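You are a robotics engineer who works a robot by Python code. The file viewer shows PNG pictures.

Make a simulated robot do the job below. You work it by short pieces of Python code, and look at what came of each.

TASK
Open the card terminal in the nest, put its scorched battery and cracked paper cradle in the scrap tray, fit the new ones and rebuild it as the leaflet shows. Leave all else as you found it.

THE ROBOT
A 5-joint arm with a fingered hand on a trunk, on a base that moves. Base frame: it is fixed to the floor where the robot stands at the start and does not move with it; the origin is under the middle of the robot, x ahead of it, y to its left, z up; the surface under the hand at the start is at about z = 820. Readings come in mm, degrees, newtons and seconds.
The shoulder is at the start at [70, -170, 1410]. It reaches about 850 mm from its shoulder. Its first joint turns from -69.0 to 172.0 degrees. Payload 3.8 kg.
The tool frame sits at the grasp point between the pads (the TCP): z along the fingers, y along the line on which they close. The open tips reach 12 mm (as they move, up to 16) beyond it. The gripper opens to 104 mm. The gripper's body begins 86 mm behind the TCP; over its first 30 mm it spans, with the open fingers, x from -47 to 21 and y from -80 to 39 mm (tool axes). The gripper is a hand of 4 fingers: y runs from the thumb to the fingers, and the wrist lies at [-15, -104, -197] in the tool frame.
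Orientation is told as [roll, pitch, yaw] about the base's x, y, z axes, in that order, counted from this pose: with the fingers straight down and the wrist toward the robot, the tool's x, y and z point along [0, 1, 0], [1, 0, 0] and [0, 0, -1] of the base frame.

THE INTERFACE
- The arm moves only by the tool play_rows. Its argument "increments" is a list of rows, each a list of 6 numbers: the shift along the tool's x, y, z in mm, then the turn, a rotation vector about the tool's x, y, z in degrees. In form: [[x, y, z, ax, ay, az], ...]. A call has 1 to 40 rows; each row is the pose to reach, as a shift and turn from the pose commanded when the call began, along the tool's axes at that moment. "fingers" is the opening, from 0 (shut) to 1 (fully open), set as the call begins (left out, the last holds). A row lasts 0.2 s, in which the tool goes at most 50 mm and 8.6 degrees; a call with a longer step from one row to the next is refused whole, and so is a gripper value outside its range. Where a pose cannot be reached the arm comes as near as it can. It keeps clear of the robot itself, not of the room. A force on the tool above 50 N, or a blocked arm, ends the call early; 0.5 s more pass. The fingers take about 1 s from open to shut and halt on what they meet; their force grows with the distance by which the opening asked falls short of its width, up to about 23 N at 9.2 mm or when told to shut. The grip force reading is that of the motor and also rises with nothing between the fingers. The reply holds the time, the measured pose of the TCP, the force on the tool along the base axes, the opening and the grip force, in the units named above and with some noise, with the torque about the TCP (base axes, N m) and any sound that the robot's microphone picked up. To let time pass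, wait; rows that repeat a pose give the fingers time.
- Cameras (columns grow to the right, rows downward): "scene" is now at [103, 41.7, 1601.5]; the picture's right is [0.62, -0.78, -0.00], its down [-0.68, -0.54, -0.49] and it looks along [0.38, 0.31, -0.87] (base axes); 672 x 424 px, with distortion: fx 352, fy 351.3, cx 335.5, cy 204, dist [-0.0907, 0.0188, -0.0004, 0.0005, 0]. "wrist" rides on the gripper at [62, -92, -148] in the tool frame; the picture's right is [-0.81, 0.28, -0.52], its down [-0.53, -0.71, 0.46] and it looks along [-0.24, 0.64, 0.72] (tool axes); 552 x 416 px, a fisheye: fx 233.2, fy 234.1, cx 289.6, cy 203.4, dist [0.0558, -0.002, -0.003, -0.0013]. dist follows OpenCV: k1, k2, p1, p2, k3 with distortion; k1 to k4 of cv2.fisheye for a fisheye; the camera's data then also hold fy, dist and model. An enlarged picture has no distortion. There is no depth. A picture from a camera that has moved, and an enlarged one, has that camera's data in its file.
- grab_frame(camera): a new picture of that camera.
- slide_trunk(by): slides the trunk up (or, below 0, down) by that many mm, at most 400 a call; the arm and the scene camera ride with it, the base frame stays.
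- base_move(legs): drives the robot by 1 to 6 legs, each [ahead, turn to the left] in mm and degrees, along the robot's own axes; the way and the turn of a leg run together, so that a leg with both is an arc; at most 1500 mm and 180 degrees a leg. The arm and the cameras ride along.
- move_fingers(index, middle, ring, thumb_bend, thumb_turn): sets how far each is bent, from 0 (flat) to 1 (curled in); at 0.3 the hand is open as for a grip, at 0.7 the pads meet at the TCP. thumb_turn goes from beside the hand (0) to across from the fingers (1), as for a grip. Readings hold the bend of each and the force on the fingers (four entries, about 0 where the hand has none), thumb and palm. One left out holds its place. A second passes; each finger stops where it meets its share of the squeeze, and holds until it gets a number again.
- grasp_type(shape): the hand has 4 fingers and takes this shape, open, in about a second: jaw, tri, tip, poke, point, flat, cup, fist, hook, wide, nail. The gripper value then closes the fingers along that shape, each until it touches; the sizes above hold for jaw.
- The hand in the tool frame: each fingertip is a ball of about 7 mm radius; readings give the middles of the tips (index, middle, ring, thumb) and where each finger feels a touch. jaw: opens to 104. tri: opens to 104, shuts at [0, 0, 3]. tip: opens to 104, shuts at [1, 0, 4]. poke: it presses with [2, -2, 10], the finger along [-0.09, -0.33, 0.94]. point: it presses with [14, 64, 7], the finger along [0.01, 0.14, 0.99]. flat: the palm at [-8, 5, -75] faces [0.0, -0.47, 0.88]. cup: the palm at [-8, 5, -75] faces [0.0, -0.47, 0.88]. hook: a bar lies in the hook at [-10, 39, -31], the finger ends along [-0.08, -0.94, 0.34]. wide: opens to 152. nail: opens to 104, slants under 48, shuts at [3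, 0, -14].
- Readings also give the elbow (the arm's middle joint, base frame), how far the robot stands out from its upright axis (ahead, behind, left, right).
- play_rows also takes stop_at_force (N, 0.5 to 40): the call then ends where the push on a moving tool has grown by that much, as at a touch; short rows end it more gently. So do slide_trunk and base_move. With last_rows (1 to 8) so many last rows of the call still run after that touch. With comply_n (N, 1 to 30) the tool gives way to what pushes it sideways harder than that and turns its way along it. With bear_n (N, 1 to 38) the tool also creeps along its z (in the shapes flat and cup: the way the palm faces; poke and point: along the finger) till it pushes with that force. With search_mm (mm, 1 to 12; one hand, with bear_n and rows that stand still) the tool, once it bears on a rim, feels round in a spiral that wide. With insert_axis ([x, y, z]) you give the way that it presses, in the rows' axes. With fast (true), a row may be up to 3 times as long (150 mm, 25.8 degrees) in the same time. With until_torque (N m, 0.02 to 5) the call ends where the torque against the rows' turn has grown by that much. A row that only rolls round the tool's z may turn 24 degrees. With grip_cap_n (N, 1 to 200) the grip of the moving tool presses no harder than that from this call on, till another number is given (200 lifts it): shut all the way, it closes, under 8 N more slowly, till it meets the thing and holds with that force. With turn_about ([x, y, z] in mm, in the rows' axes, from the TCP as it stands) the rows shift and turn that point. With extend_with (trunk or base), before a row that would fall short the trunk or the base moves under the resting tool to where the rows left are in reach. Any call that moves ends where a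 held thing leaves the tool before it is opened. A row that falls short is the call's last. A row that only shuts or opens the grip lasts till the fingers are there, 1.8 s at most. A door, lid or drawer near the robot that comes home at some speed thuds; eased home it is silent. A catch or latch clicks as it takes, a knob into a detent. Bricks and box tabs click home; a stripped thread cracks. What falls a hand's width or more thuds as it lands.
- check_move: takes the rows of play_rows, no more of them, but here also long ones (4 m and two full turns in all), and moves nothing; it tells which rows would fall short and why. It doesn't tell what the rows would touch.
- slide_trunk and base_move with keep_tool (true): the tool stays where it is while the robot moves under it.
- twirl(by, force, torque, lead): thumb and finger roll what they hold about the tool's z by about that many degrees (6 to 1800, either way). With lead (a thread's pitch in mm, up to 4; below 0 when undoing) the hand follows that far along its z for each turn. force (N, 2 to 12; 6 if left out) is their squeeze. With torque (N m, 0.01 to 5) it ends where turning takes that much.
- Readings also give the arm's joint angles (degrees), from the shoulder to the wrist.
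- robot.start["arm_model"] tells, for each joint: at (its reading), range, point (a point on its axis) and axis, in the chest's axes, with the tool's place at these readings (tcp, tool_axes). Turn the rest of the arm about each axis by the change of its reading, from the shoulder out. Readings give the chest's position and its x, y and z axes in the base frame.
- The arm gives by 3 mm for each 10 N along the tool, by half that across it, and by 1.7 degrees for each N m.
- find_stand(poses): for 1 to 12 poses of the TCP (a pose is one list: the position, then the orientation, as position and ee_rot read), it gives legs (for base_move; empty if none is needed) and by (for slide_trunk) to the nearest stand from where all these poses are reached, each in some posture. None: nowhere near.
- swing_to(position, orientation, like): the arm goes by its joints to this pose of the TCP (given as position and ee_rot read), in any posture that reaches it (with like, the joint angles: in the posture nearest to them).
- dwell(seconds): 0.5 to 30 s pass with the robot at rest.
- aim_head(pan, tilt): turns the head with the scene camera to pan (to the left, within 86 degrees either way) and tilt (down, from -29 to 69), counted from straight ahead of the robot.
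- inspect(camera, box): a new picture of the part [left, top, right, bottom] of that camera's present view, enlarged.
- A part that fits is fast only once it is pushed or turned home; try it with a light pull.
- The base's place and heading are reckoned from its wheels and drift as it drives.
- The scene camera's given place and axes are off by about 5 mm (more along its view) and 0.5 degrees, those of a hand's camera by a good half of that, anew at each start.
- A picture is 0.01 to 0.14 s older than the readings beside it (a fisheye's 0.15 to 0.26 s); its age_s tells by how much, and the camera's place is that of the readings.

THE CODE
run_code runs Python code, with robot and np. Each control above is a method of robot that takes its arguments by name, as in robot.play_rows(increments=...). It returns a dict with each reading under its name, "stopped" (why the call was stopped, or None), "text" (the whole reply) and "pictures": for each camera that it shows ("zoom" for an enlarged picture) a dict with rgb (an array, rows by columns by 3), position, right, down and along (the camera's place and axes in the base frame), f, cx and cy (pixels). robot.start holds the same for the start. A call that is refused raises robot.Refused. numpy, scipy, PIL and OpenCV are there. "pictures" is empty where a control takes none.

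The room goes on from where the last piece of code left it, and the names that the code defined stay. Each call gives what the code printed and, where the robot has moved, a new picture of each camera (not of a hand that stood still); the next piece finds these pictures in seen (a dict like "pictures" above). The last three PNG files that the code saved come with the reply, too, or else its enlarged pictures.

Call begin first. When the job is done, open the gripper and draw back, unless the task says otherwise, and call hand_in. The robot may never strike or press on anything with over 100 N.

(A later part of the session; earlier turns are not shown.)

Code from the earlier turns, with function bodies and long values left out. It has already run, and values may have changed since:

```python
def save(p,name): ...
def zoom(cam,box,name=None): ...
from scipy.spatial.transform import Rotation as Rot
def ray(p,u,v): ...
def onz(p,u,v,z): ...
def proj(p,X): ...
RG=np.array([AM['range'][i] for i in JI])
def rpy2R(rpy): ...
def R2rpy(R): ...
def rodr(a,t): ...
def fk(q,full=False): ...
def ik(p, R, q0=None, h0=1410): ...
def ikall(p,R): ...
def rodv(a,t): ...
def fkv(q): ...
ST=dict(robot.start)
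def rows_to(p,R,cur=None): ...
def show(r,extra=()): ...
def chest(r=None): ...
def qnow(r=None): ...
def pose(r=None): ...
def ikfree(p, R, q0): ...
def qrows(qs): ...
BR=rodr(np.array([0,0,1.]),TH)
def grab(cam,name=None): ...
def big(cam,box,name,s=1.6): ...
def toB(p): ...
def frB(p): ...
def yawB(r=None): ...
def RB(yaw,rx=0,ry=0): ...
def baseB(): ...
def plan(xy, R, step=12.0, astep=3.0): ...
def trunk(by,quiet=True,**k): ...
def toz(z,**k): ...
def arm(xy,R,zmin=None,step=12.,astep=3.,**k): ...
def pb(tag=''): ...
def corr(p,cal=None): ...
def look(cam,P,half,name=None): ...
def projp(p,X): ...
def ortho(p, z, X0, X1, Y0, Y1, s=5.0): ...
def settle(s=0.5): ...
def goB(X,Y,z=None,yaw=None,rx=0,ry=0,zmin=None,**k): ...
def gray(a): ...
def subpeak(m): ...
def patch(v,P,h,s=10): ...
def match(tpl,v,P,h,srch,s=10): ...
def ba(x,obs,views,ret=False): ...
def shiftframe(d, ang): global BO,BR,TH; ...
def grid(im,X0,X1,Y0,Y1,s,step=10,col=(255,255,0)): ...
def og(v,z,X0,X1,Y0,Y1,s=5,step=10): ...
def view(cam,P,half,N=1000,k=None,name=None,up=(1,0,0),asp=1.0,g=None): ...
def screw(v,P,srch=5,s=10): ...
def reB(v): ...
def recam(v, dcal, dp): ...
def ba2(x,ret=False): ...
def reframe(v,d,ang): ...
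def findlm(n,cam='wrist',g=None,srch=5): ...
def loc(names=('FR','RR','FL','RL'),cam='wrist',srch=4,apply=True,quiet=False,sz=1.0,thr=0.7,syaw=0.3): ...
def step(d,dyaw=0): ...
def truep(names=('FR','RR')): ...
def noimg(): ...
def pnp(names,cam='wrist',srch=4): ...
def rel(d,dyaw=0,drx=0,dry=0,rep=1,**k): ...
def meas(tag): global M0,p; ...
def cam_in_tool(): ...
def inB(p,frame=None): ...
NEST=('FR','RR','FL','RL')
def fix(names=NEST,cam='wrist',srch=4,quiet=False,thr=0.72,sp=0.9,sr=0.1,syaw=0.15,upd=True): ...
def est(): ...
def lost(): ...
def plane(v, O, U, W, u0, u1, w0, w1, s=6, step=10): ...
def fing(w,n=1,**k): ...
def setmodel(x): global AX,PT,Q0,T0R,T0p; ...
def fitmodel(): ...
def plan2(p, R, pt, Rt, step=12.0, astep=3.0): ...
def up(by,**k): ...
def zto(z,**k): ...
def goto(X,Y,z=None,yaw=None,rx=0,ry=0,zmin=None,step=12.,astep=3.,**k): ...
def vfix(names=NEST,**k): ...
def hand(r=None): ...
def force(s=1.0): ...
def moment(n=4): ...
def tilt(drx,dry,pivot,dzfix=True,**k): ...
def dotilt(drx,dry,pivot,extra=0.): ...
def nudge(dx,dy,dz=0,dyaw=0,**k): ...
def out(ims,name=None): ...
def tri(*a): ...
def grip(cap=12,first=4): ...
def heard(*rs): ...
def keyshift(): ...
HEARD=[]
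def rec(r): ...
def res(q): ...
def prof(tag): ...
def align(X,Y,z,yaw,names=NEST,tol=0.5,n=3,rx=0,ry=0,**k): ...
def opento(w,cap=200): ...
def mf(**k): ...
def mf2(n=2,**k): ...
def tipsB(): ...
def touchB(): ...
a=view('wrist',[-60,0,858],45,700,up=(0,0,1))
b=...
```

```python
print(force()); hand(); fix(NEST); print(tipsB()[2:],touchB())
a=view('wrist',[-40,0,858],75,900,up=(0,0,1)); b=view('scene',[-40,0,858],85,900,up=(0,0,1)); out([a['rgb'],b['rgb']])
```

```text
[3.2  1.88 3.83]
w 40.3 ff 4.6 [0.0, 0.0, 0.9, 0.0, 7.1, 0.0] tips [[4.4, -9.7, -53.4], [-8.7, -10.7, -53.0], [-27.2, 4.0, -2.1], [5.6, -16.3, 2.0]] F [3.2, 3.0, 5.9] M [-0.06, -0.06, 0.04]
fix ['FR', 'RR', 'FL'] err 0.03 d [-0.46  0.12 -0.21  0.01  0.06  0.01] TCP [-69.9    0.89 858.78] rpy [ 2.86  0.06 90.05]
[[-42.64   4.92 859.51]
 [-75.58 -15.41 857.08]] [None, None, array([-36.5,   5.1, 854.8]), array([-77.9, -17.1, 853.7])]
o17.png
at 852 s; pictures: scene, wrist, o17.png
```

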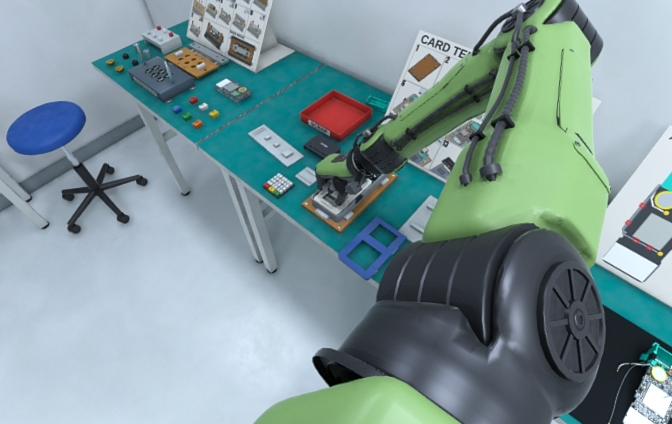

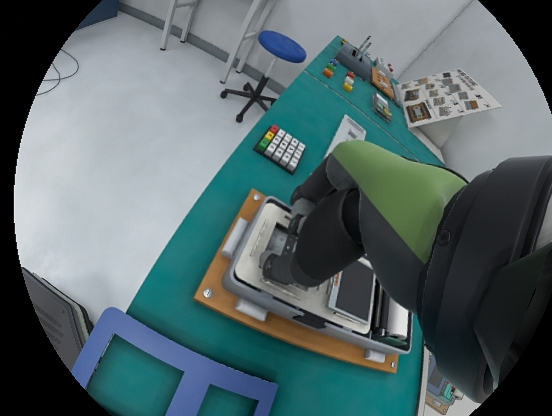

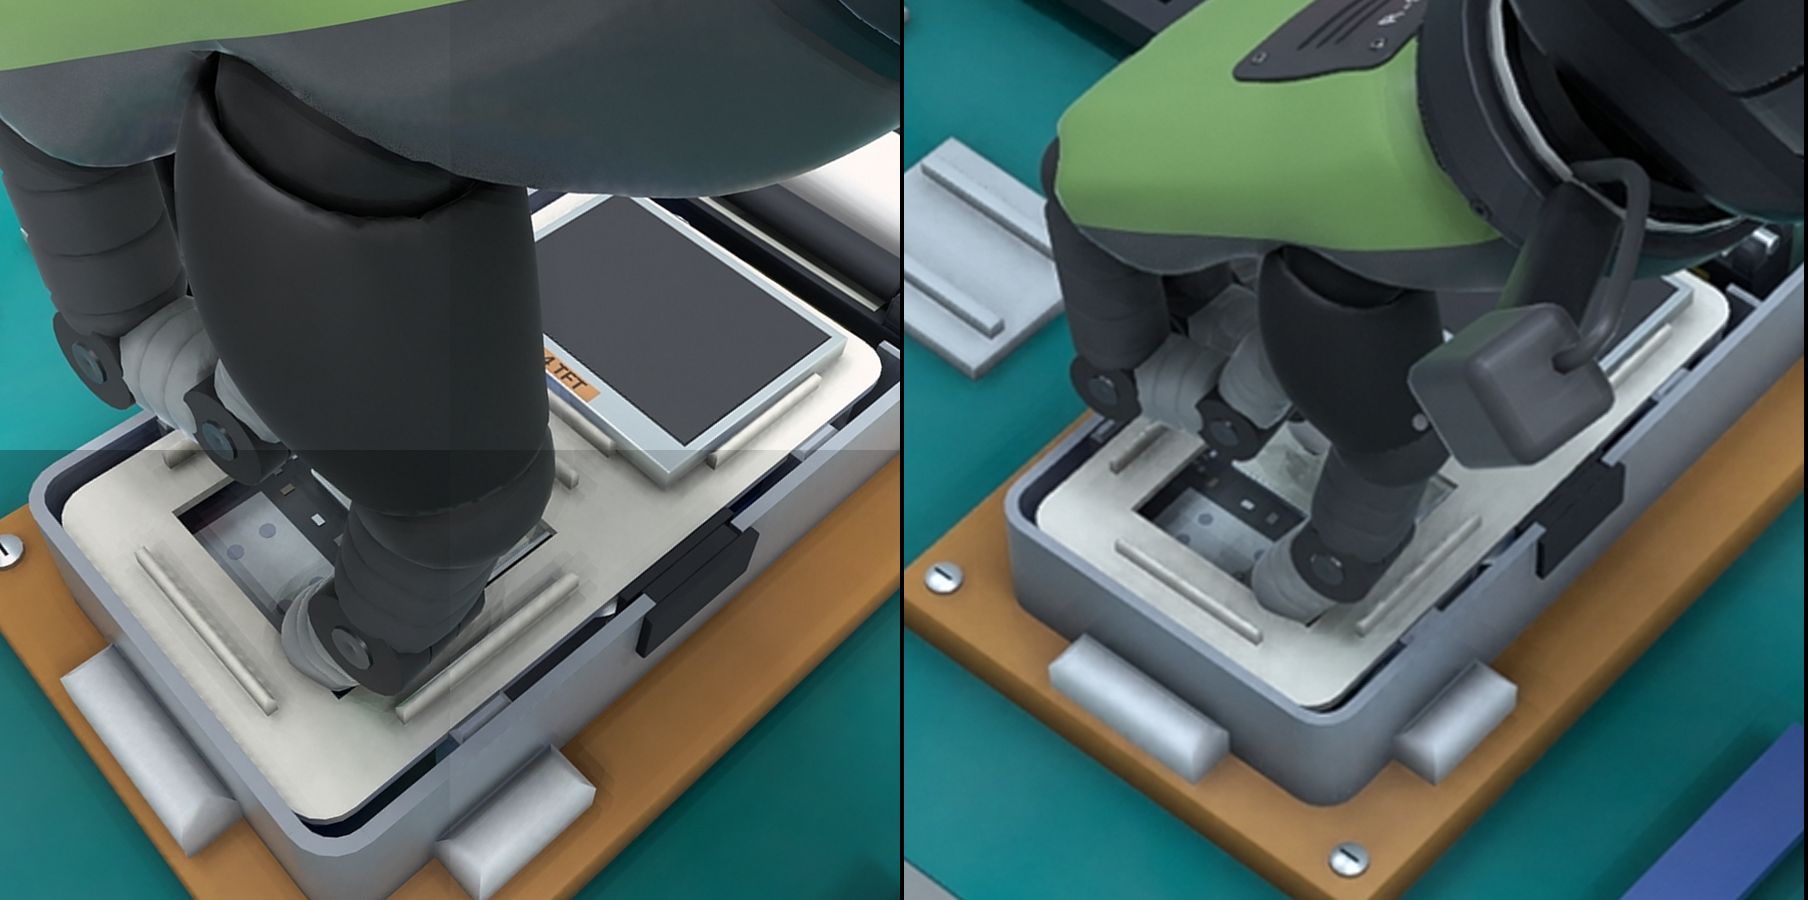

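```python
class Halt(Exception): pass
_up=up
def up(by,**k):
    r=_up(by,**k)
    if r is not None and r.get('stopped') and abs(by)>=0.05 and not('stop_at_force' in k and 'as much as was asked' in r['stopped']): raise Halt(r['stopped'])
    return r
_goto=goto
def goto(*a,**k):
    r=_goto(*a,**k)
    if r.get('stopped') and 'stop_at_force' not in k: raise Halt(r['stopped'])
    return r
for i in range(4):
    try: up(1.5)
    except Halt as e: print('halt',e)
    print(force(0.6),ST['finger forces'],tipsB()[2:].ravel(),touchB())
fix(NEST)
a=view('wrist',[-40,0,858],75,800,up=(0,0,1)); b=view('scene',[-40,0,858],85,800,up=(0,0,1)); out([a['rgb'],b['rgb']])
```

```text
[4.   2.76 1.54] [0.0, 0.0, 1.9, 0.1, 6.9, 0.0] [-42.85   6.22 860.82 -77.3  -15.21 858.36] [None, None, array([-38.5,   5.6, 855.6]), array([-81.6, -16.4, 855.9])]
[2.26 1.81 2.03] [0.1, 0.0, 0.0, 0.0, 4.9, 0.0] [-42.78   6.32 861.72 -75.32 -15.51 859.26] [None, None, None, array([-80.9, -17.4, 855.3])]
[2.97 0.89 2.07] [0.0, 0.0, 0.0, 0.1, 3.0, 0.0] [-42.78   6.32 863.22 -75.82 -16.31 860.79] [None, None, None, array([-80.5, -16.3, 857.4])]
[ 4.52  1.66 -0.63] [0.0, 0.0, 0.0, 0.0, 5.4, 0.0] [-42.78   6.32 864.72 -76.48 -17.61 863.22] [None, None, None, array([-81.1, -18.1, 856. ])]
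fix ['FR', 'RR', 'FL'] err 0.01 d [ 1.15  1.3  -0.1   0.06 -0.01  0.04] TCP [-69.06   0.16 863.08] rpy [ 2.76 -0.   90.03]
o18.png
at 858 s; pictures: scene, wrist, o18.png
```

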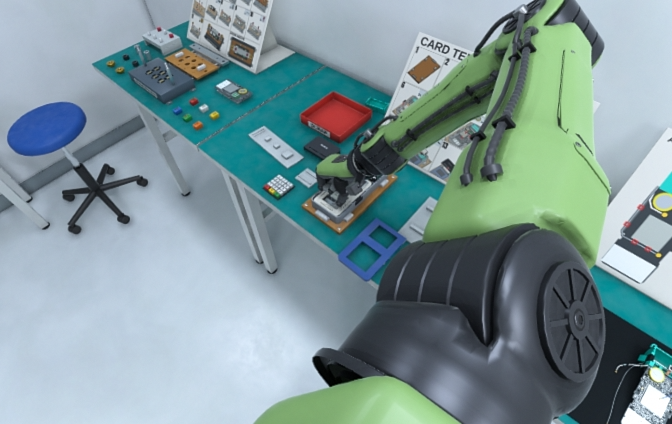

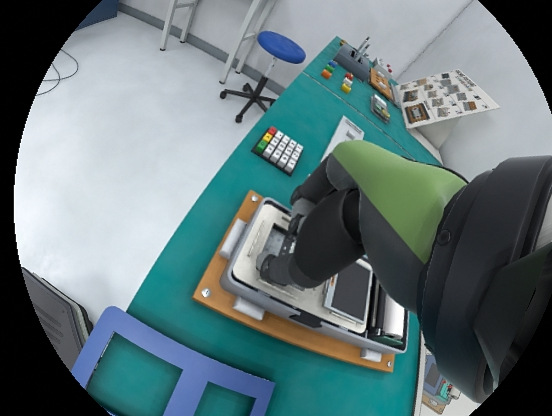

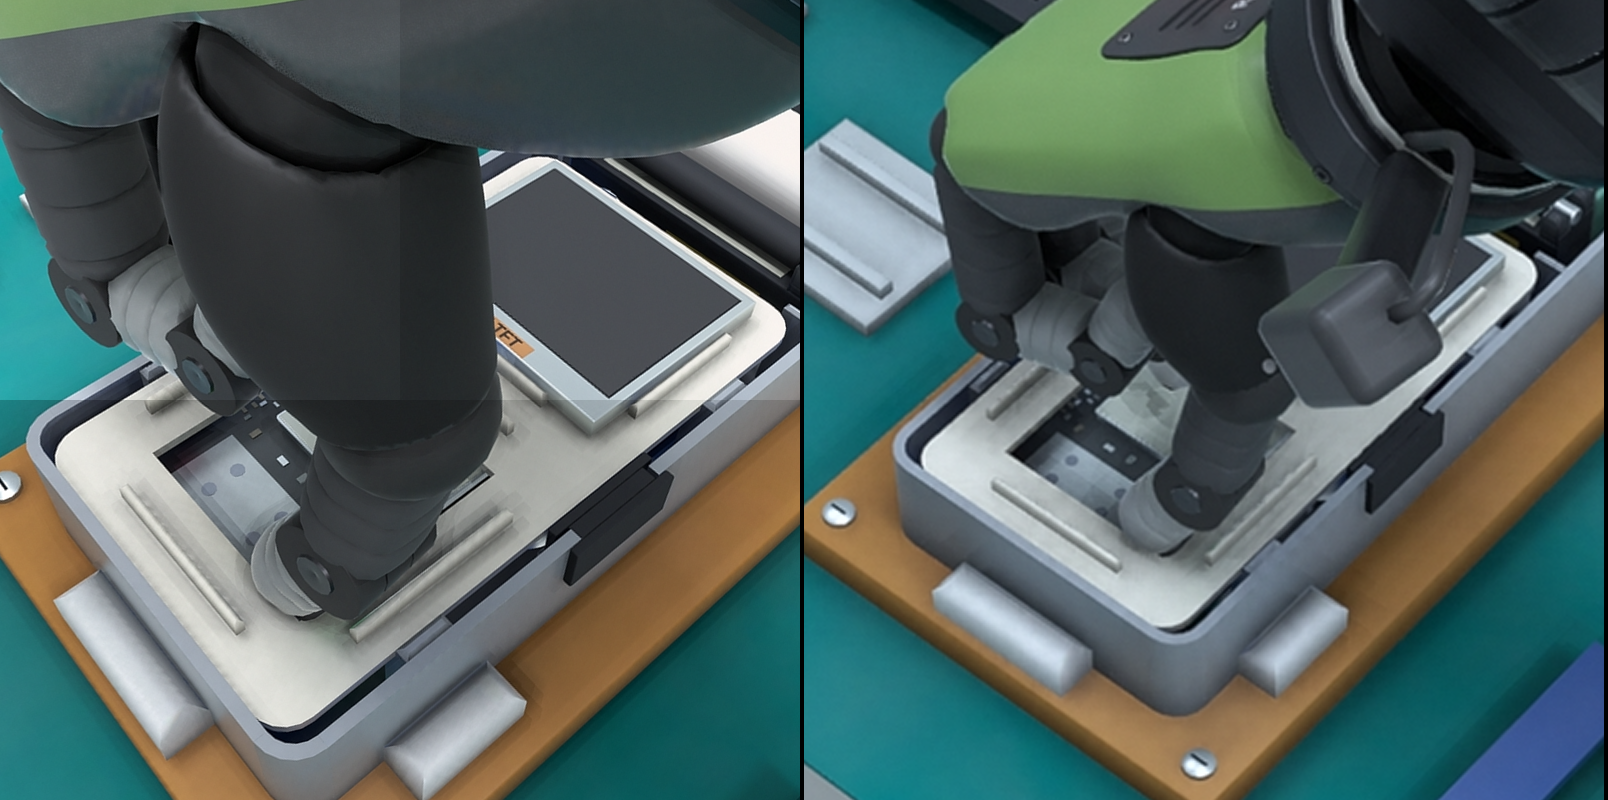

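```python
nudge(3,1.5); print(force(0.6),ST['finger forces'],tipsB()[2:].ravel(),touchB())
nudge(2,1.5); print(force(0.6),ST['finger forces'],tipsB()[2:].ravel(),touchB())
for i in range(3):
    try: up(3)
    except Halt as e: print('halt',e)
    print(force(0.6),ST['finger forces'],tipsB()[2:].ravel(),touchB())
fix(NEST)
a=view('wrist',[-40,0,858],75,800,up=(0,0,1)); b=view('scene',[-40,0,858],85,800,up=(0,0,1)); out([a['rgb'],b['rgb']])
```

```text
[0.83 2.55 1.97] [0.1, 0.0, 0.1, 0.0, 4.1, 0.0] [-38.93   7.07 863.48 -69.75 -19.64 859.36] [None, None, None, array([-72.5, -24. , 854.1])]
[1.2  2.67 2.67] [0.0, 0.0, 0.0, 0.2, 3.9, 0.0] [-36.93   8.57 863.48 -71.34 -17.85 859.63] [None, None, None, array([-72.9, -23.1, 854.2])]
[1.02 2.03 1.7 ] [0.0, 0.1, 0.0, 0.0, 3.2, 0.2] [-36.93   8.57 866.48 -71.24 -19.85 862.73] [None, None, None, array([-73.5, -22.8, 854.6])]
[-0.44 -0.19 -0.06] [0.0, 0.1, 0.1, 0.0, 0.1, 0.0] [-36.93   8.57 869.48 -61.46 -23.64 864.96] []
[0.1  0.04 0.11] [0.1, 0.0, 0.0, 0.1, 0.1, 0.0] [-36.93   8.57 872.48 -61.46 -23.64 867.96] []
fix ['FR', 'RR', 'FL'] err 0.03 d [-0.27  0.72 -0.68  0.04  0.1   0.02] TCP [-65.62   2.86 872.51] rpy [ 2.97  0.05 89.97]
o19.png
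at 865 s; pictures: scene, wrist, o19.png
```

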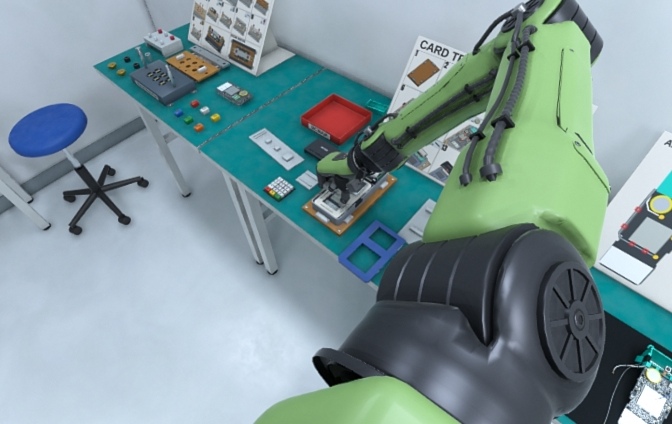

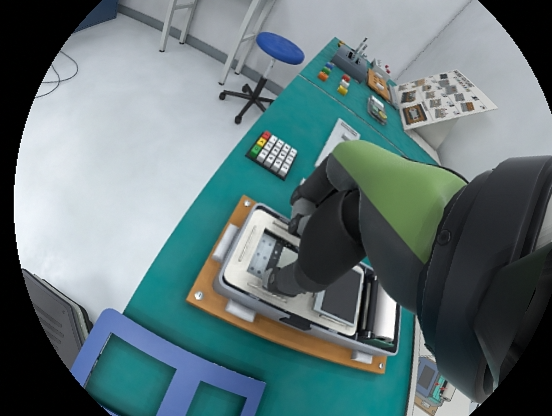

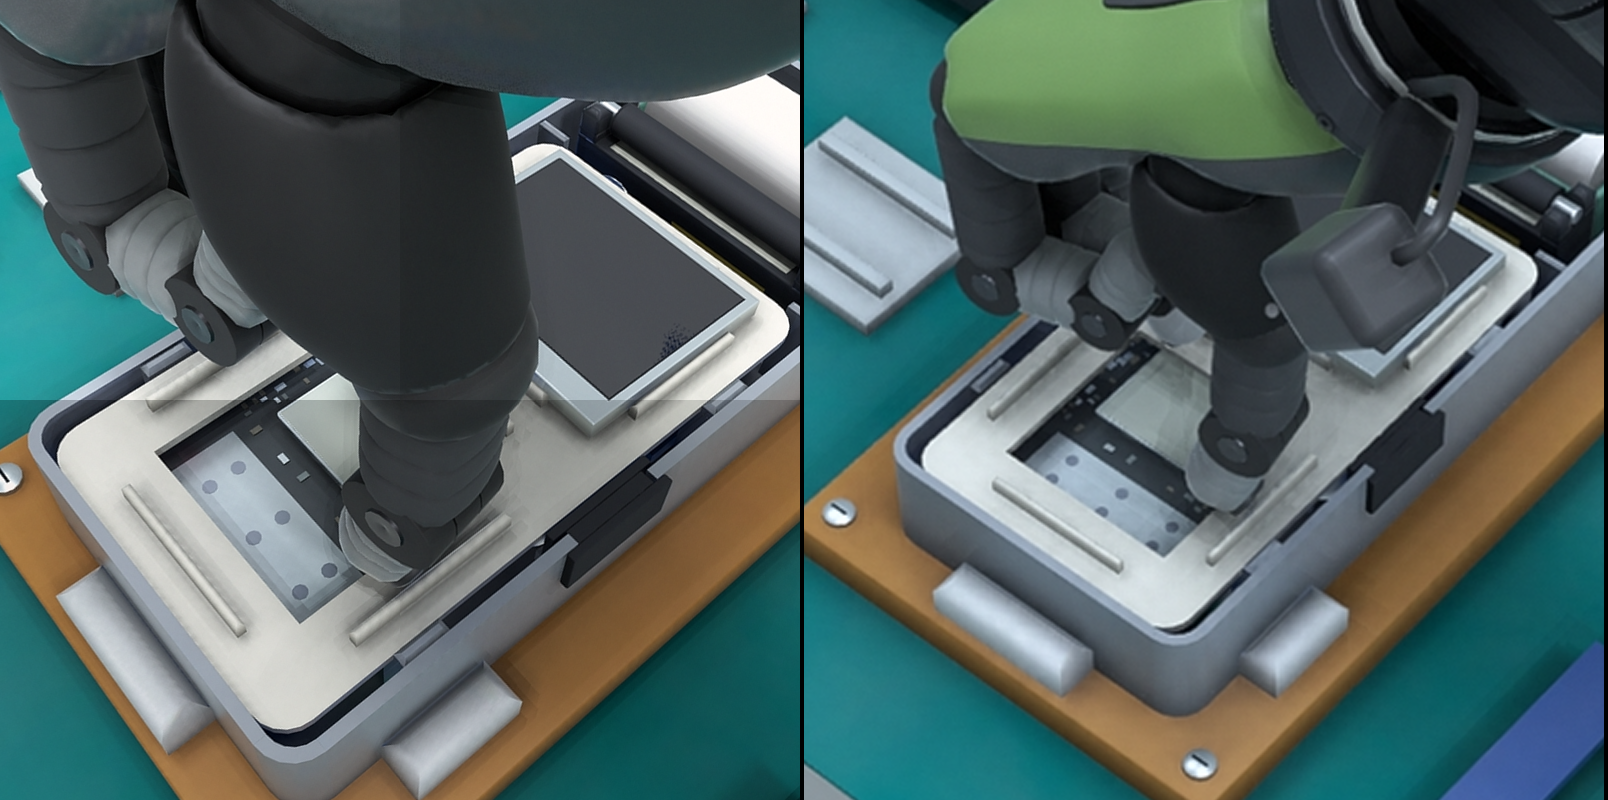

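```python
up(40); goto(-70,0,930,90); assert ST['position'][2]>920
rec(robot.grasp_type(shape='jaw')); fing(1,2,grip_cap_n=8)
mf2(3,index=.97,middle=.97); mf2(2,ring=.74); r=mf2(1,ring=.70); print(r['bend'],r['fingertips'][2:])
mf2(3,thumb_bend=.75,thumb_turn=1); r=mf2(2,thumb_bend=.70); print(r['bend'],r['fingertips'][2:])
for tt in (0.97,0.94,0.91,1.0,1.0):
    r=mf2(1,thumb_turn=tt); print('  ',tt,r['bend'][3:],r['fingertips'][3]); r=settle(2); print('     ',r['bend'][3:],r['fingertips'][3])
for b in (.68,.66):
  r=mf2(2,thumb_bend=b,thumb_turn=1); print(b,r['bend'],r['fingertips'][2:])
  for tt in (0.96,0.92,1.0):
    r=mf2(1,thumb_bend=b,thumb_turn=tt); print('  ',tt,r['bend'][3:],r['fingertips'][3]); r=settle(2); print('     ',r['bend'][3:],r['fingertips'][3])
noimg()
```

```text
[0.86, 0.96, 0.7, 0.33, 0.99] [[-27.2, 7.0, -1.1], [-0.7, -59.6, 0.5]]
[0.91, 0.97, 0.7, 0.33, 1.0] [[-27.4, 7.3, 0.4], [-3.9, -24.2, 6.6]]
   0.97 [0.34, 1.0] [-0.9, -23.1, 6.6]
      [0.34, 1.0] [-0.9, -23.1, 6.6]
   0.94 [0.34, 1.0] [-0.9, -23.1, 6.6]
      [0.34, 1.0] [-0.9, -23.1, 6.6]
   0.91 [0.34, 1.0] [-0.9, -23.1, 6.6]
      [0.34, 1.0] [-0.9, -23.1, 6.6]
   1.0 [0.33, 1.0] [-2.4, -25.0, 7.1]
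      [0.33, 1.0] [-2.9, -24.0, 7.2]
   1.0 [0.33, 1.0] [-2.9, -24.0, 7.2]
      [0.33, 1.0] [-2.9, -24.0, 7.2]
0.68 [0.97, 0.97, 0.7, 0.35, 1.0] [[-27.4, 7.3, 0.4], [-2.3, -22.4, 6.5]]
   0.96 [0.35, 1.0] [1.3, -22.5, 6.1]
      [0.36, 1.0] [3.5, -22.7, 6.5]
   0.92 [0.36, 1.0] [5.6, -22.6, 5.7]
      [0.36, 1.0] [5.6, -22.6, 5.7]
   1.0 [0.35, 1.0] [-1.5, -22.2, 5.4]
      [0.35, 1.0] [-1.5, -22.2, 5.4]
0.66 [0.97, 0.97, 0.7, 0.36, 1.0] [[-27.4, 7.3, 0.4], [-0.5, -24.6, 5.6]]
   0.96 [0.36, 1.0] [1.9, -24.9, 6.3]
      [0.36, 1.0] [5.6, -24.4, 6.0]
   0.92 [0.36, 0.99] [8.8, -25.2, 6.6]
      [0.36, 0.99] [8.8, -25.2, 6.6]
   1.0 [0.36, 1.0] [-1.3, -25.4, 5.1]
      [0.36, 1.0] [-1.3, -25.4, 5.1]
at 930 s; pictures: scene, wrist, a.png
```

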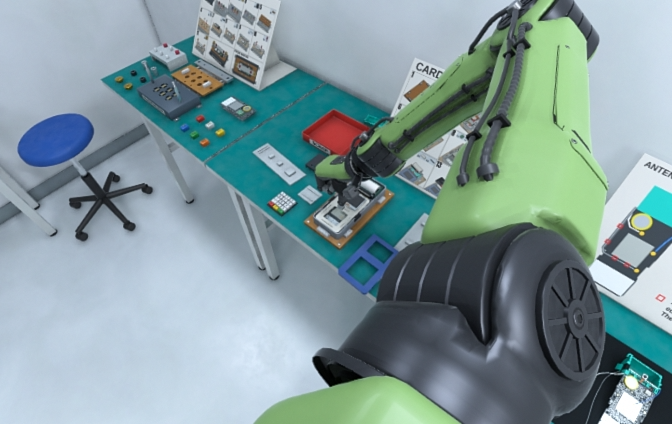

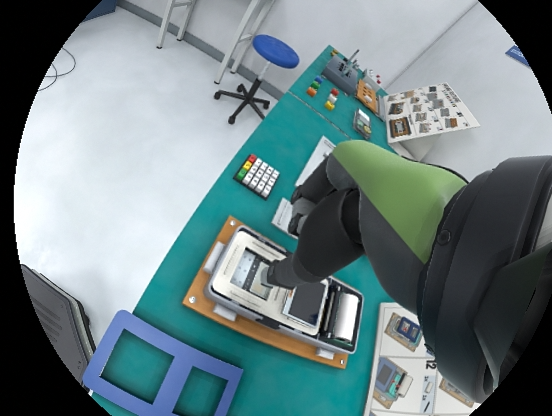

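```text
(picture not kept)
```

```python
rec(robot.grasp_type(shape='jaw')); fing(1,3,grip_cap_n=200)
mf2(3,thumb_bend=0.1,thumb_turn=0.5); mf2(3,ring=.97); mf2(2,middle=.46); r=mf2(1,index=.30); print(r['bend'],r['fingertips'])
for b in (.28,.26,.24,.22,.26,.30):
    r=mf2(1,index=b); print(b,r['bend'][:2],r['fingertips'][:2])
def reach(X,Y,R,db=0,z=860):
    # db: base driven ahead by that much
    c,C=chest(); pc=C.T@(frB([X,Y,z])-c)-[db,0,0]; q,e=ikfree(pc,C.T@BR@R,qnow())
    return np.round(q),round(z-fk(q)[0][2]),bool(e<0.05 and (q>RG[:,0]+1).all() and (q<RG[:,1]-1).all())
def Ralign(d,target,yaw0):
    # the least tilt that takes tool vector d to the bench direction target
    t=np.array(target,float)/np.linalg.norm(target); d=np.array(d,float)/np.linalg.norm(d)
    v=rpy2R([0,0,0])@d; yaw=np.degrees(np.arctan2(t[1],t[0])-np.arctan2(v[1],v[0])); R=rpy2R([0,0,yaw]); v=R@d
    ax=np.cross(v,t); s=np.linalg.norm(ax); return (Rot.from_rotvec(ax/s*np.arcsin(s)).as_matrix() if s>1e-6 else np.eye(3))@R
Rf=Ralign([17.3,25,-2.5],[-30.4,0,-2.3],146); print(R2rpy(Rf))
pt=np.array([-58.45,0,856.6])-Rf@[-2,50.5,2.3]; print(pt)
for db in (0,-80,-120,-160,-200): print(db,reach(pt[0],pt[1],Rf,db),reach(pt[0]+75,pt[1]-271,Rf,db))
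noimg()
```

```text
[0.3, 0.46, 0.97, 0.12, 0.51] [[6.3, 58.6, 3.1], [-11.7, 39.3, 4.2], [-23.9, -13.0, -58.3], [72.9, -70.4, -29.6]]
0.28 [0.28, 0.46] [[5.8, 60.7, 2.1], [-11.7, 39.3, 4.2]]
0.26 [0.26, 0.46] [[6.5, 64.6, 0.9], [-11.7, 39.3, 4.2]]
0.24 [0.25, 0.46] [[6.8, 65.1, -0.4], [-11.7, 39.3, 4.2]]
0.22 [0.22, 0.46] [[7.2, 70.9, -2.1], [-11.7, 39.3, 4.2]]
0.26 [0.27, 0.46] [[6.6, 64.3, 0.3], [-11.7, 39.3, 4.2]]
0.3 [0.32, 0.46] [[6.1, 54.3, 3.9], [-11.7, 39.3, 4.2]]
[ -5.17   7.41 144.98]
[-18.92 -30.38 865.21]
0 (array([-61., 107.,  84.,  27.,  58.]), 1283, True) (array([-73.,  75.,  72.,  39.,  25.]), 1380, False)
-80 (array([-56., 117.,  78.,  35.,  69.]), 1210, True) (array([-70.,  84.,  74.,  36.,  33.]), 1363, False)
-120 (array([-54., 123.,  72.,  42.,  75.]), 1157, True) (array([-68.,  88.,  75.,  35.,  38.]), 1350, False)
-160 (array([-50., 129.,  64.,  52.,  82.]), 1080, True) (array([-66.,  93.,  75.,  35.,  43.]), 1333, False)
-200 (array([-45., 138.,  47.,  71.,  91.]), 939, False) (array([-65.,  97.,  74.,  36.,  48.]), 1312, True)
at 953 s; pictures: scene, wrist, a.png
```

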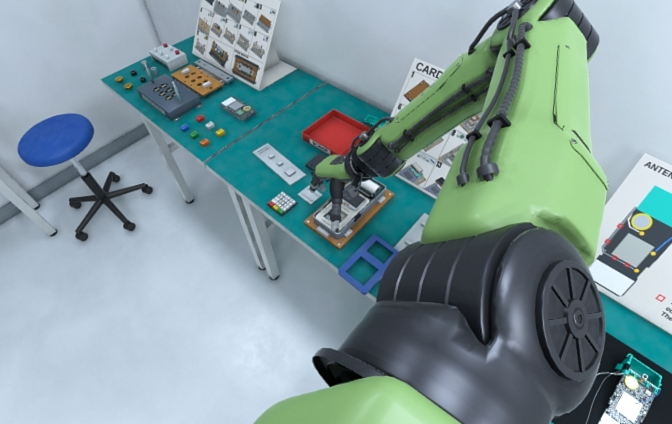

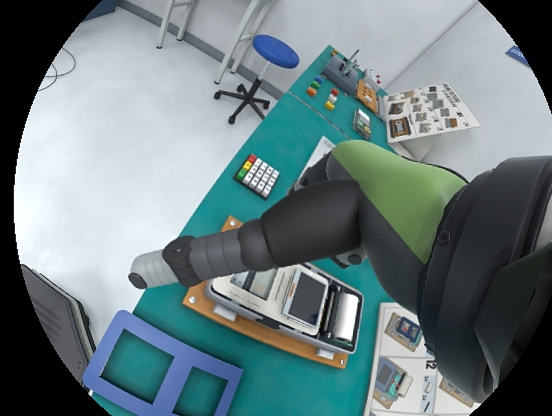

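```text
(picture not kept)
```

```python
mf2(3,thumb_bend=0.1,thumb_turn=1); mf2(1,index=.33); r=mf2(1,index=.30); print(r['bend'],r['fingertips'])
Rf=Ralign([16.3,26,-4],[-30.4,0,-2.0],146); ef=R2rpy(Rf); print(ef)
pt=np.array([-44.3,0,857.5])-Rf@[-11.2,38.9,3.9]; print(pt,reach(pt[0],pt[1],Rf))
goto(pt[0],pt[1],920,ef[2],ef[0],ef[1]); align(pt[0],pt[1],pt[2]+18,ef[2],rx=ef[0],ry=ef[1]); print(tipsB())
r=zto(pt[2]+1.2,stop_at_force=1.8); print(force()); fix(NEST); print(tipsB()[:2],touchB())
a=view('wrist',[-58,0,858],50,700,up=(0,0,1)); b=view('scene',[-58,0,858],55,700,up=(0,0,1)); out([a['rgb'],b['rgb']])
```

```text
[0.31, 0.46, 0.97, 0.04, 0.96] [[6.1, 57.4, 3.5], [-11.7, 39.3, 4.2], [-23.9, -13.0, -58.3], [0.9, -75.2, -5.8]]
[ -6.     9.46 147.42]
[-18.56 -30.15 866.57] (array([-62., 109.,  84.,  26.,  56.]), 1287, True)
aligned [-18.95 -30.04 885.28] [ -6.09   9.42 147.45] tries 2
[[-69.17  -4.74 871.81]
 [-44.72   0.74 875.95]
 [ -7.03 -16.79 947.1 ]
 [ 41.99 -70.73 903.19]]
t 969.2 pos [512.7, 156.8, 866.9] rot [-6.0, 9.4, 156.0] F [-0.4, -0.3, 0.9] w 117.5 h 1293.2 q [-62.3, 108.7, 84.5, 25.8, 56.5] stop the force on the tool changed by as much as was asked; the commanded pose is now the measured one
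[-0.18 -0.07  0.38]
fix ['FR', 'RR'] err 0.01 d [-0.52  0.03 -1.33 -0.02  0.04 -0.04] TCP [-18.59 -30.09 867.74] rpy [ -6.06   9.38 147.47]
[[-68.84  -4.8  854.32]
 [-43.62  -0.93 859.1 ]] [None, array([-44.7,  -4. , 851.2]), None, None]
o20.png
at 970 s; pictures: scene, wrist, o20.png
```

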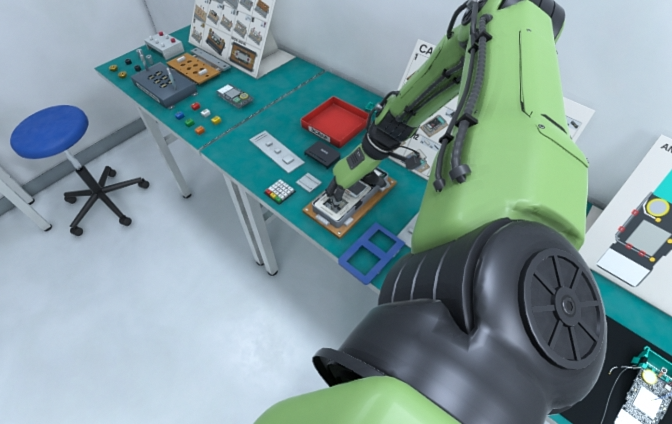

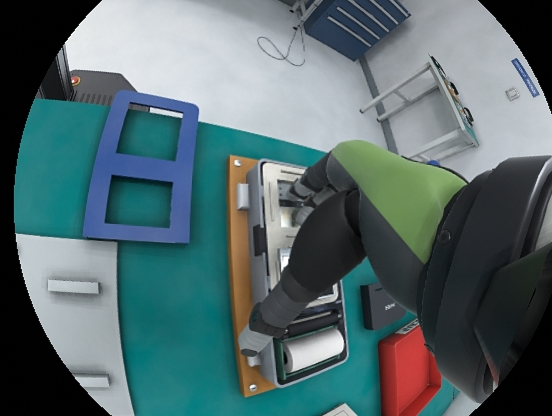

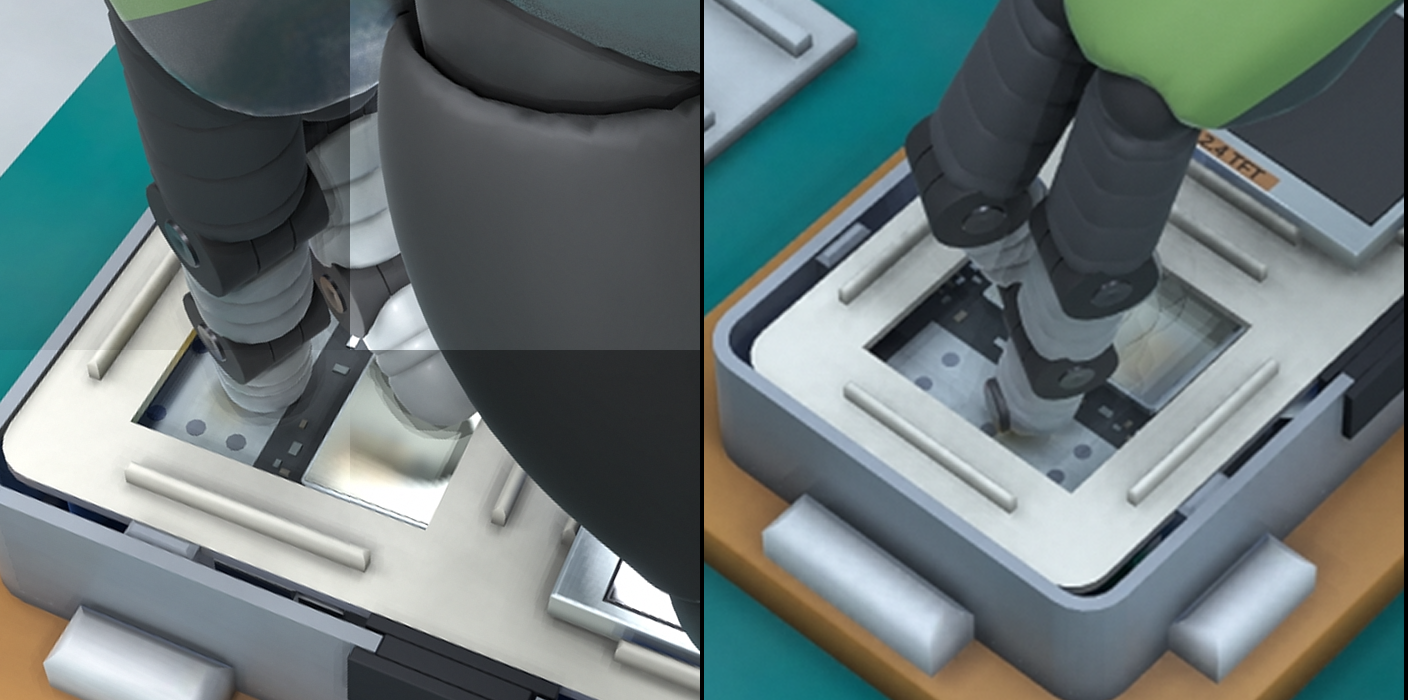

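```python
for b in (.26,.235,.21,.19):
    r=mf2(1,index=b); f=force(0.6); print(b,f,np.array(ST['moment'])@BR,ST['bend'][:2],ST['finger forces'][:2],tipsB()[:2].ravel(),touchB()[:2])
    if ST['finger forces'][0]>3.5: break
a=view('wrist',[-58,0,858],50,700,up=(0,0,1)); b=view('scene',[-58,0,858],55,700,up=(0,0,1)); out([a['rgb'],b['rgb']])
```

```text
0.26 [0.38 0.01 0.47] [ 0.01  0.01 -0.03] [0.27, 0.47] [1.1, 1.1] [-73.74  -1.67 855.2  -42.64  -0.87 858.58] [array([-80.8,  -3.6, 855.5]), array([-43.2,  -5.1, 850.5])]
0.235 [ 1.76 -0.55  0.69] [-0.05  0.01 -0.01] [0.27, 0.46] [1.9, 0.5] [-73.31  -1.59 856.3  -43.6   -0.74 858.39] [array([-81.5,  -3.3, 855. ]), array([-41.1,  -3.6, 852. ])]
0.21 [ 1.34 -0.01  0.71] [ 0.01 -0.01 -0.04] [0.27, 0.45] [1.9, 1.0] [-72.75  -2.22 855.7  -44.17  -0.28 858.48] [array([-80.1,  -3.5, 855. ]), array([-45.5,  -2.8, 849.7])]
0.19 [2.1  0.8  0.61] [ 0.    0.03 -0.12] [0.27, 0.46] [2.4, 0.0] [-73.66  -2.36 855.62 -44.    -0.58 859.12] [array([-81.1,  -4.2, 855.3]), None]
o21.png
at 980 s; pictures: scene, wrist, o21.png
```

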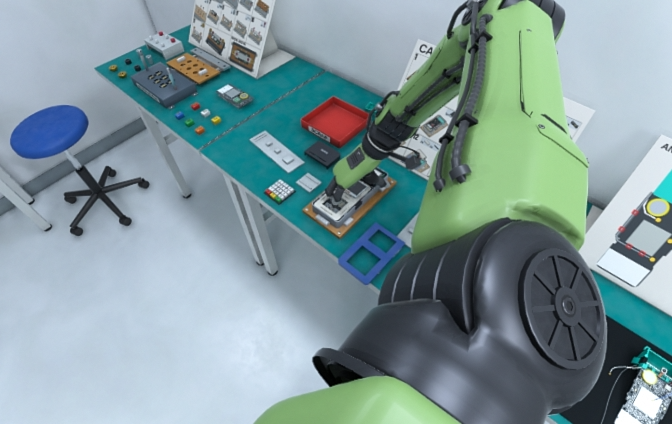

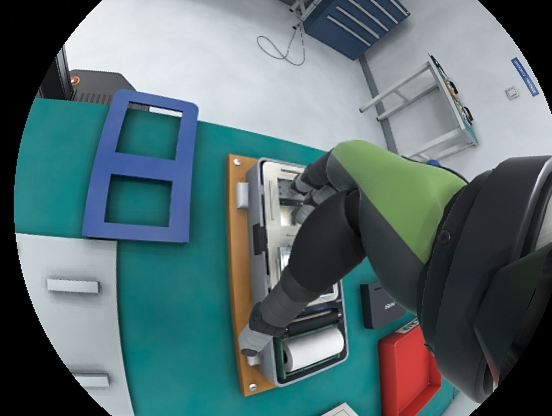

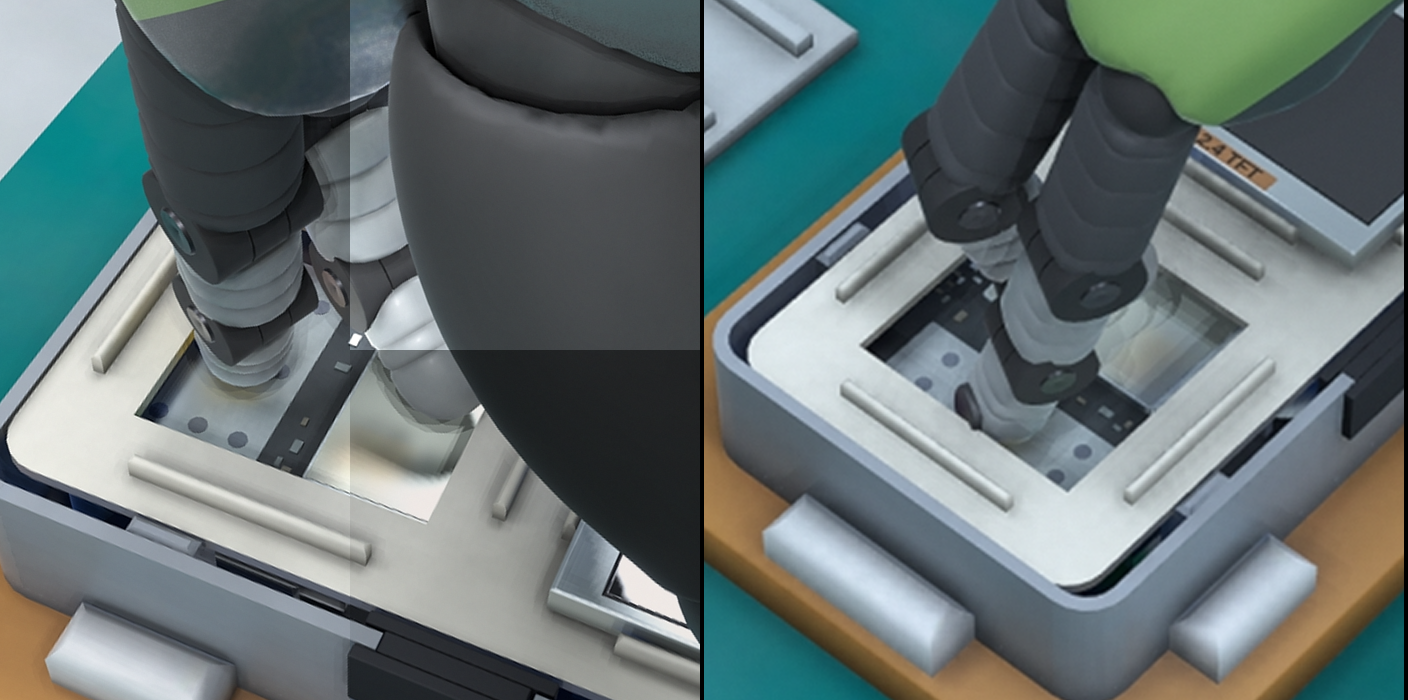

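```python
def st(tag=''):
    f=force(0.6); print(tag,f,np.round(np.array(ST['moment'])@BR*1000),ST['bend'][:2],ST['finger forces'][:2],tipsB()[:2].ravel(),touchB()[:2]); return f
nudge(1.0,0); st('shift')
for b in (.48,.50,.52):
    r=mf2(1,middle=b); st(b)
    if min(ST['finger forces'][:2])>3: break
fix(NEST); noimg()
```

```text
shift [1.04 0.58 3.51] [ 40.  65. -60.] [0.27, 0.46] [2.3, 2.1] [-73.64  -3.41 854.88 -41.89   0.11 857.68] [array([-80.7,  -4.7, 854.8]), array([-42. ,  -4.4, 850.2])]
   >> 982.6 heard: snap
0.48 [ 1.42 -0.25  0.76] [114. 155. -70.] [0.28, 0.48] [4.6, 2.0] [-72.6   -3.82 856.81 -41.93  -2.88 859.19] [array([-80.5,  -3.1, 855.3]), array([-37.1,  -3.1, 855.8])]
0.5 [-0.08  1.01  1.44] [ 38. 186. -70.] [0.3, 0.5] [6.1, 11.2] [-72.18  -3.33 857.51 -37.84  -1.65 859.49] [array([-79.6,  -3.2, 854.6]), array([-35.6,  -0.6, 854. ])]
fix ['FR', 'RR'] err 0.01 d [-0.21 -0.69 -0.57 -0.04  0.    0.07] TCP [-18.16 -30.6  868.01] rpy [ -5.88   9.17 147.58]
at 986 s; pictures: scene, wrist, a.png
```

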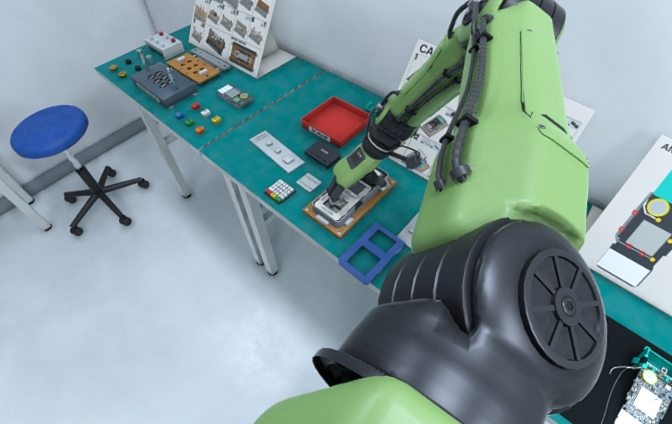

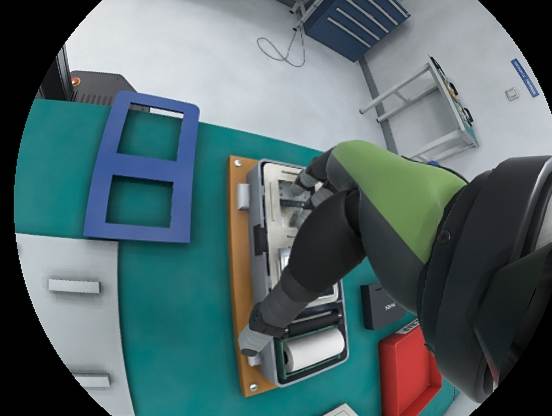

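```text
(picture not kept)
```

```python
n0=len(HEARD)
up(1.0); f=st('up')
if f[2]>-0.3: up(0.8); f=st('up')
for i in range(4):
    if len(HEARD)>n0: break
    nudge(1.2,0,0.2 if f[2]>-0.8 else 0); f=st('push')
    if f[0]<-7: break
fix(NEST)
a=view('wrist',[-45,0,858],70,700,up=(0,0,1)); b=view('scene',[-45,0,858],75,700,up=(0,0,1)); out([a['rgb'],b['rgb']])
```

```text
up [0.63 0.19 0.25] [  82.  -63. -170.] [0.28, 0.5] [8.7, 9.9] [-74.48  -3.87 857.01 -41.02  -5.46 860.58] [array([-81.8,  -5.6, 856.7]), array([-38. ,  -4.7, 855.6])]
up [ 1.51  2.89 -1.03] [  16.  -93. -200.] [0.27, 0.49] [9.8, 11.3] [-76.28  -5.95 857.76 -41.57  -6.36 861.89] [array([-83.1,  -5.8, 857.5]), array([-40. ,  -4.2, 854.7])]
push [ 1.24  3.01 -1.11] [-95. -26.  60.] [0.28, 0.49] [9.5, 18.1] [-71.89  -2.05 859.3  -39.92  -3.38 861.47] [array([-79.4,  -2.9, 856.5]), array([-35.8,  -0.1, 856.4])]
push [-0.41  0.92 -1.51] [-134.   50.   60.] [0.27, 0.49] [8.1, 20.5] [-71.25  -1.35 858.49 -37.46  -2.12 862.43] [array([-77.5,  -1.9, 858.1]), array([-33.6,   0. , 856.4])]
push [-1.54 -0.34 -2.41] [-141.   72.   30.] [0.29, 0.49] [8.0, 19.8] [-70.12  -1.9  859.71 -36.55  -1.91 862.39] [array([-78.4,  -3.1, 858. ]), array([-33.2,   0.2, 856.9])]
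push [-3.21 -0.59 -1.58] [-71.   1.  20.] [0.27, 0.48] [8.9, 19.6] [-70.74  -0.67 861.02 -36.02  -3.37 862.49] [array([-77.5,  -0.3, 857.1]), array([-33.2,  -1.5, 856.6])]
fix ['FR', 'RR'] err 0.01 d [-0.9  -0.94 -0.59 -0.05  0.04  0.04] TCP [-15.77 -31.54 870.02] rpy [ -5.85   9.52 147.91]
o22.png
at 995 s; pictures: scene, wrist, o22.png
```

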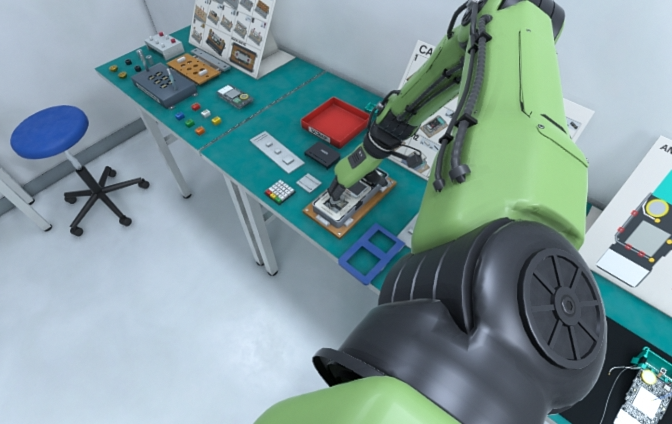

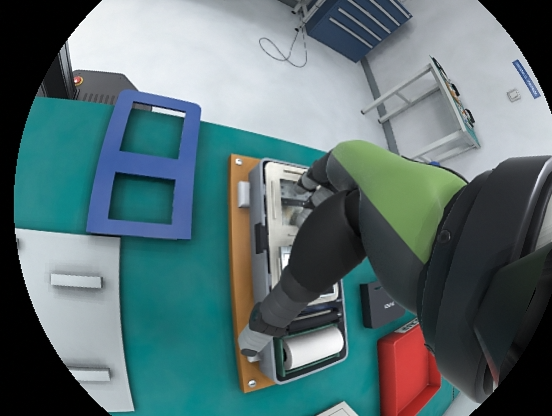

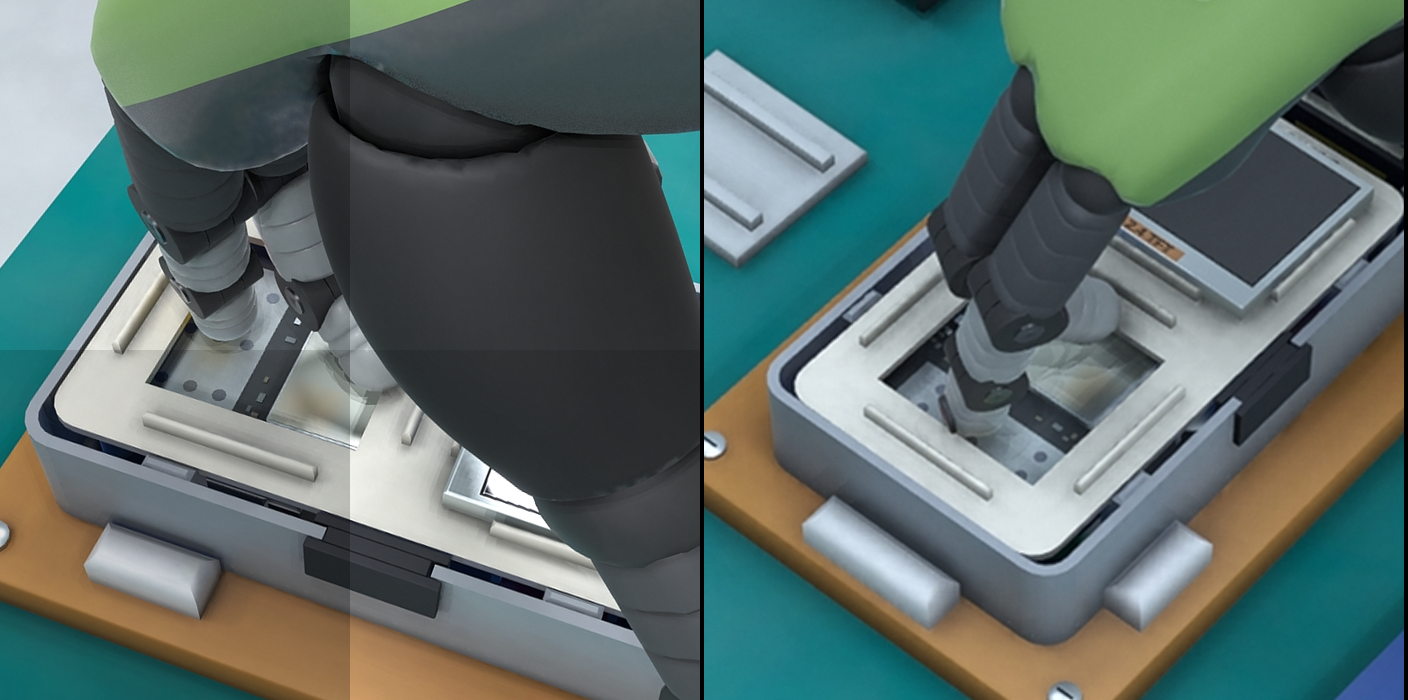

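```python
up(-1.2); f=st('down')
for i in range(4):
    if len(HEARD)>n0: break
    nudge(1.0,0,(-0.6 if f[2]<-1.2 else 0)); f=st('push')
    if f[0]<-7.5: break
fix(NEST)
a=view('wrist',[-45,0,858],70,700,up=(0,0,1)); b=view('scene',[-45,0,858],75,700,up=(0,0,1)); out([a['rgb'],b['rgb']])
```

```text
down [-3.84  0.46 -1.22] [-92.  -6. 210.] [0.27, 0.48] [5.8, 19.8] [-71.56  -4.61 857.47 -38.49  -1.28 860.02] [array([-79.5,  -5.9, 855.2]), array([-35.8,   0.5, 854.7])]
push [-2.53 -1.24  0.85] [ -53.   48. -180.] [0.24, 0.48] [12.2, 25.7] [-72.76  -0.27 858.17 -38.11  -4.46 859.71] [array([-80.2,  -0.4, 853.7]), array([-36.3,  -2. , 853.5])]
push [-4.31 -1.49  0.5 ] [ -76.   32. -110.] [0.24, 0.47] [11.6, 27.2] [-71.76  -0.27 858.35 -38.59  -3.59 858.07] [array([-79.3,   1. , 854.5]), array([-34.5,  -1.1, 854.1])]
push [-4.84 -1.14  0.55] [ -60.   70. -120.] [0.24, 0.47] [11.5, 27.2] [-70.76  -0.27 858.54 -37.59  -3.59 858.26] [array([-78.4,   0.3, 855.2]), array([-34.4,  -1.3, 854.5])]
push [-5.97 -1.85  0.02] [-89.  13. -20.] [0.24, 0.47] [10.2, 27.3] [-69.76  -0.27 858.74 -35.82  -3.19 860.03] [array([-77.2,   0.5, 854.4]), array([-33.9,  -0.5, 853.6])]
fix ['FR', 'RR'] err 0.01 d [-0.98 -0.11 -0.63 -0.01  0.05  0.03] TCP [-12.94 -30.89 869.45] rpy [ -5.76   9.39 147.56]
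o23.png
at 1002 s; pictures: scene, wrist, o23.png
```

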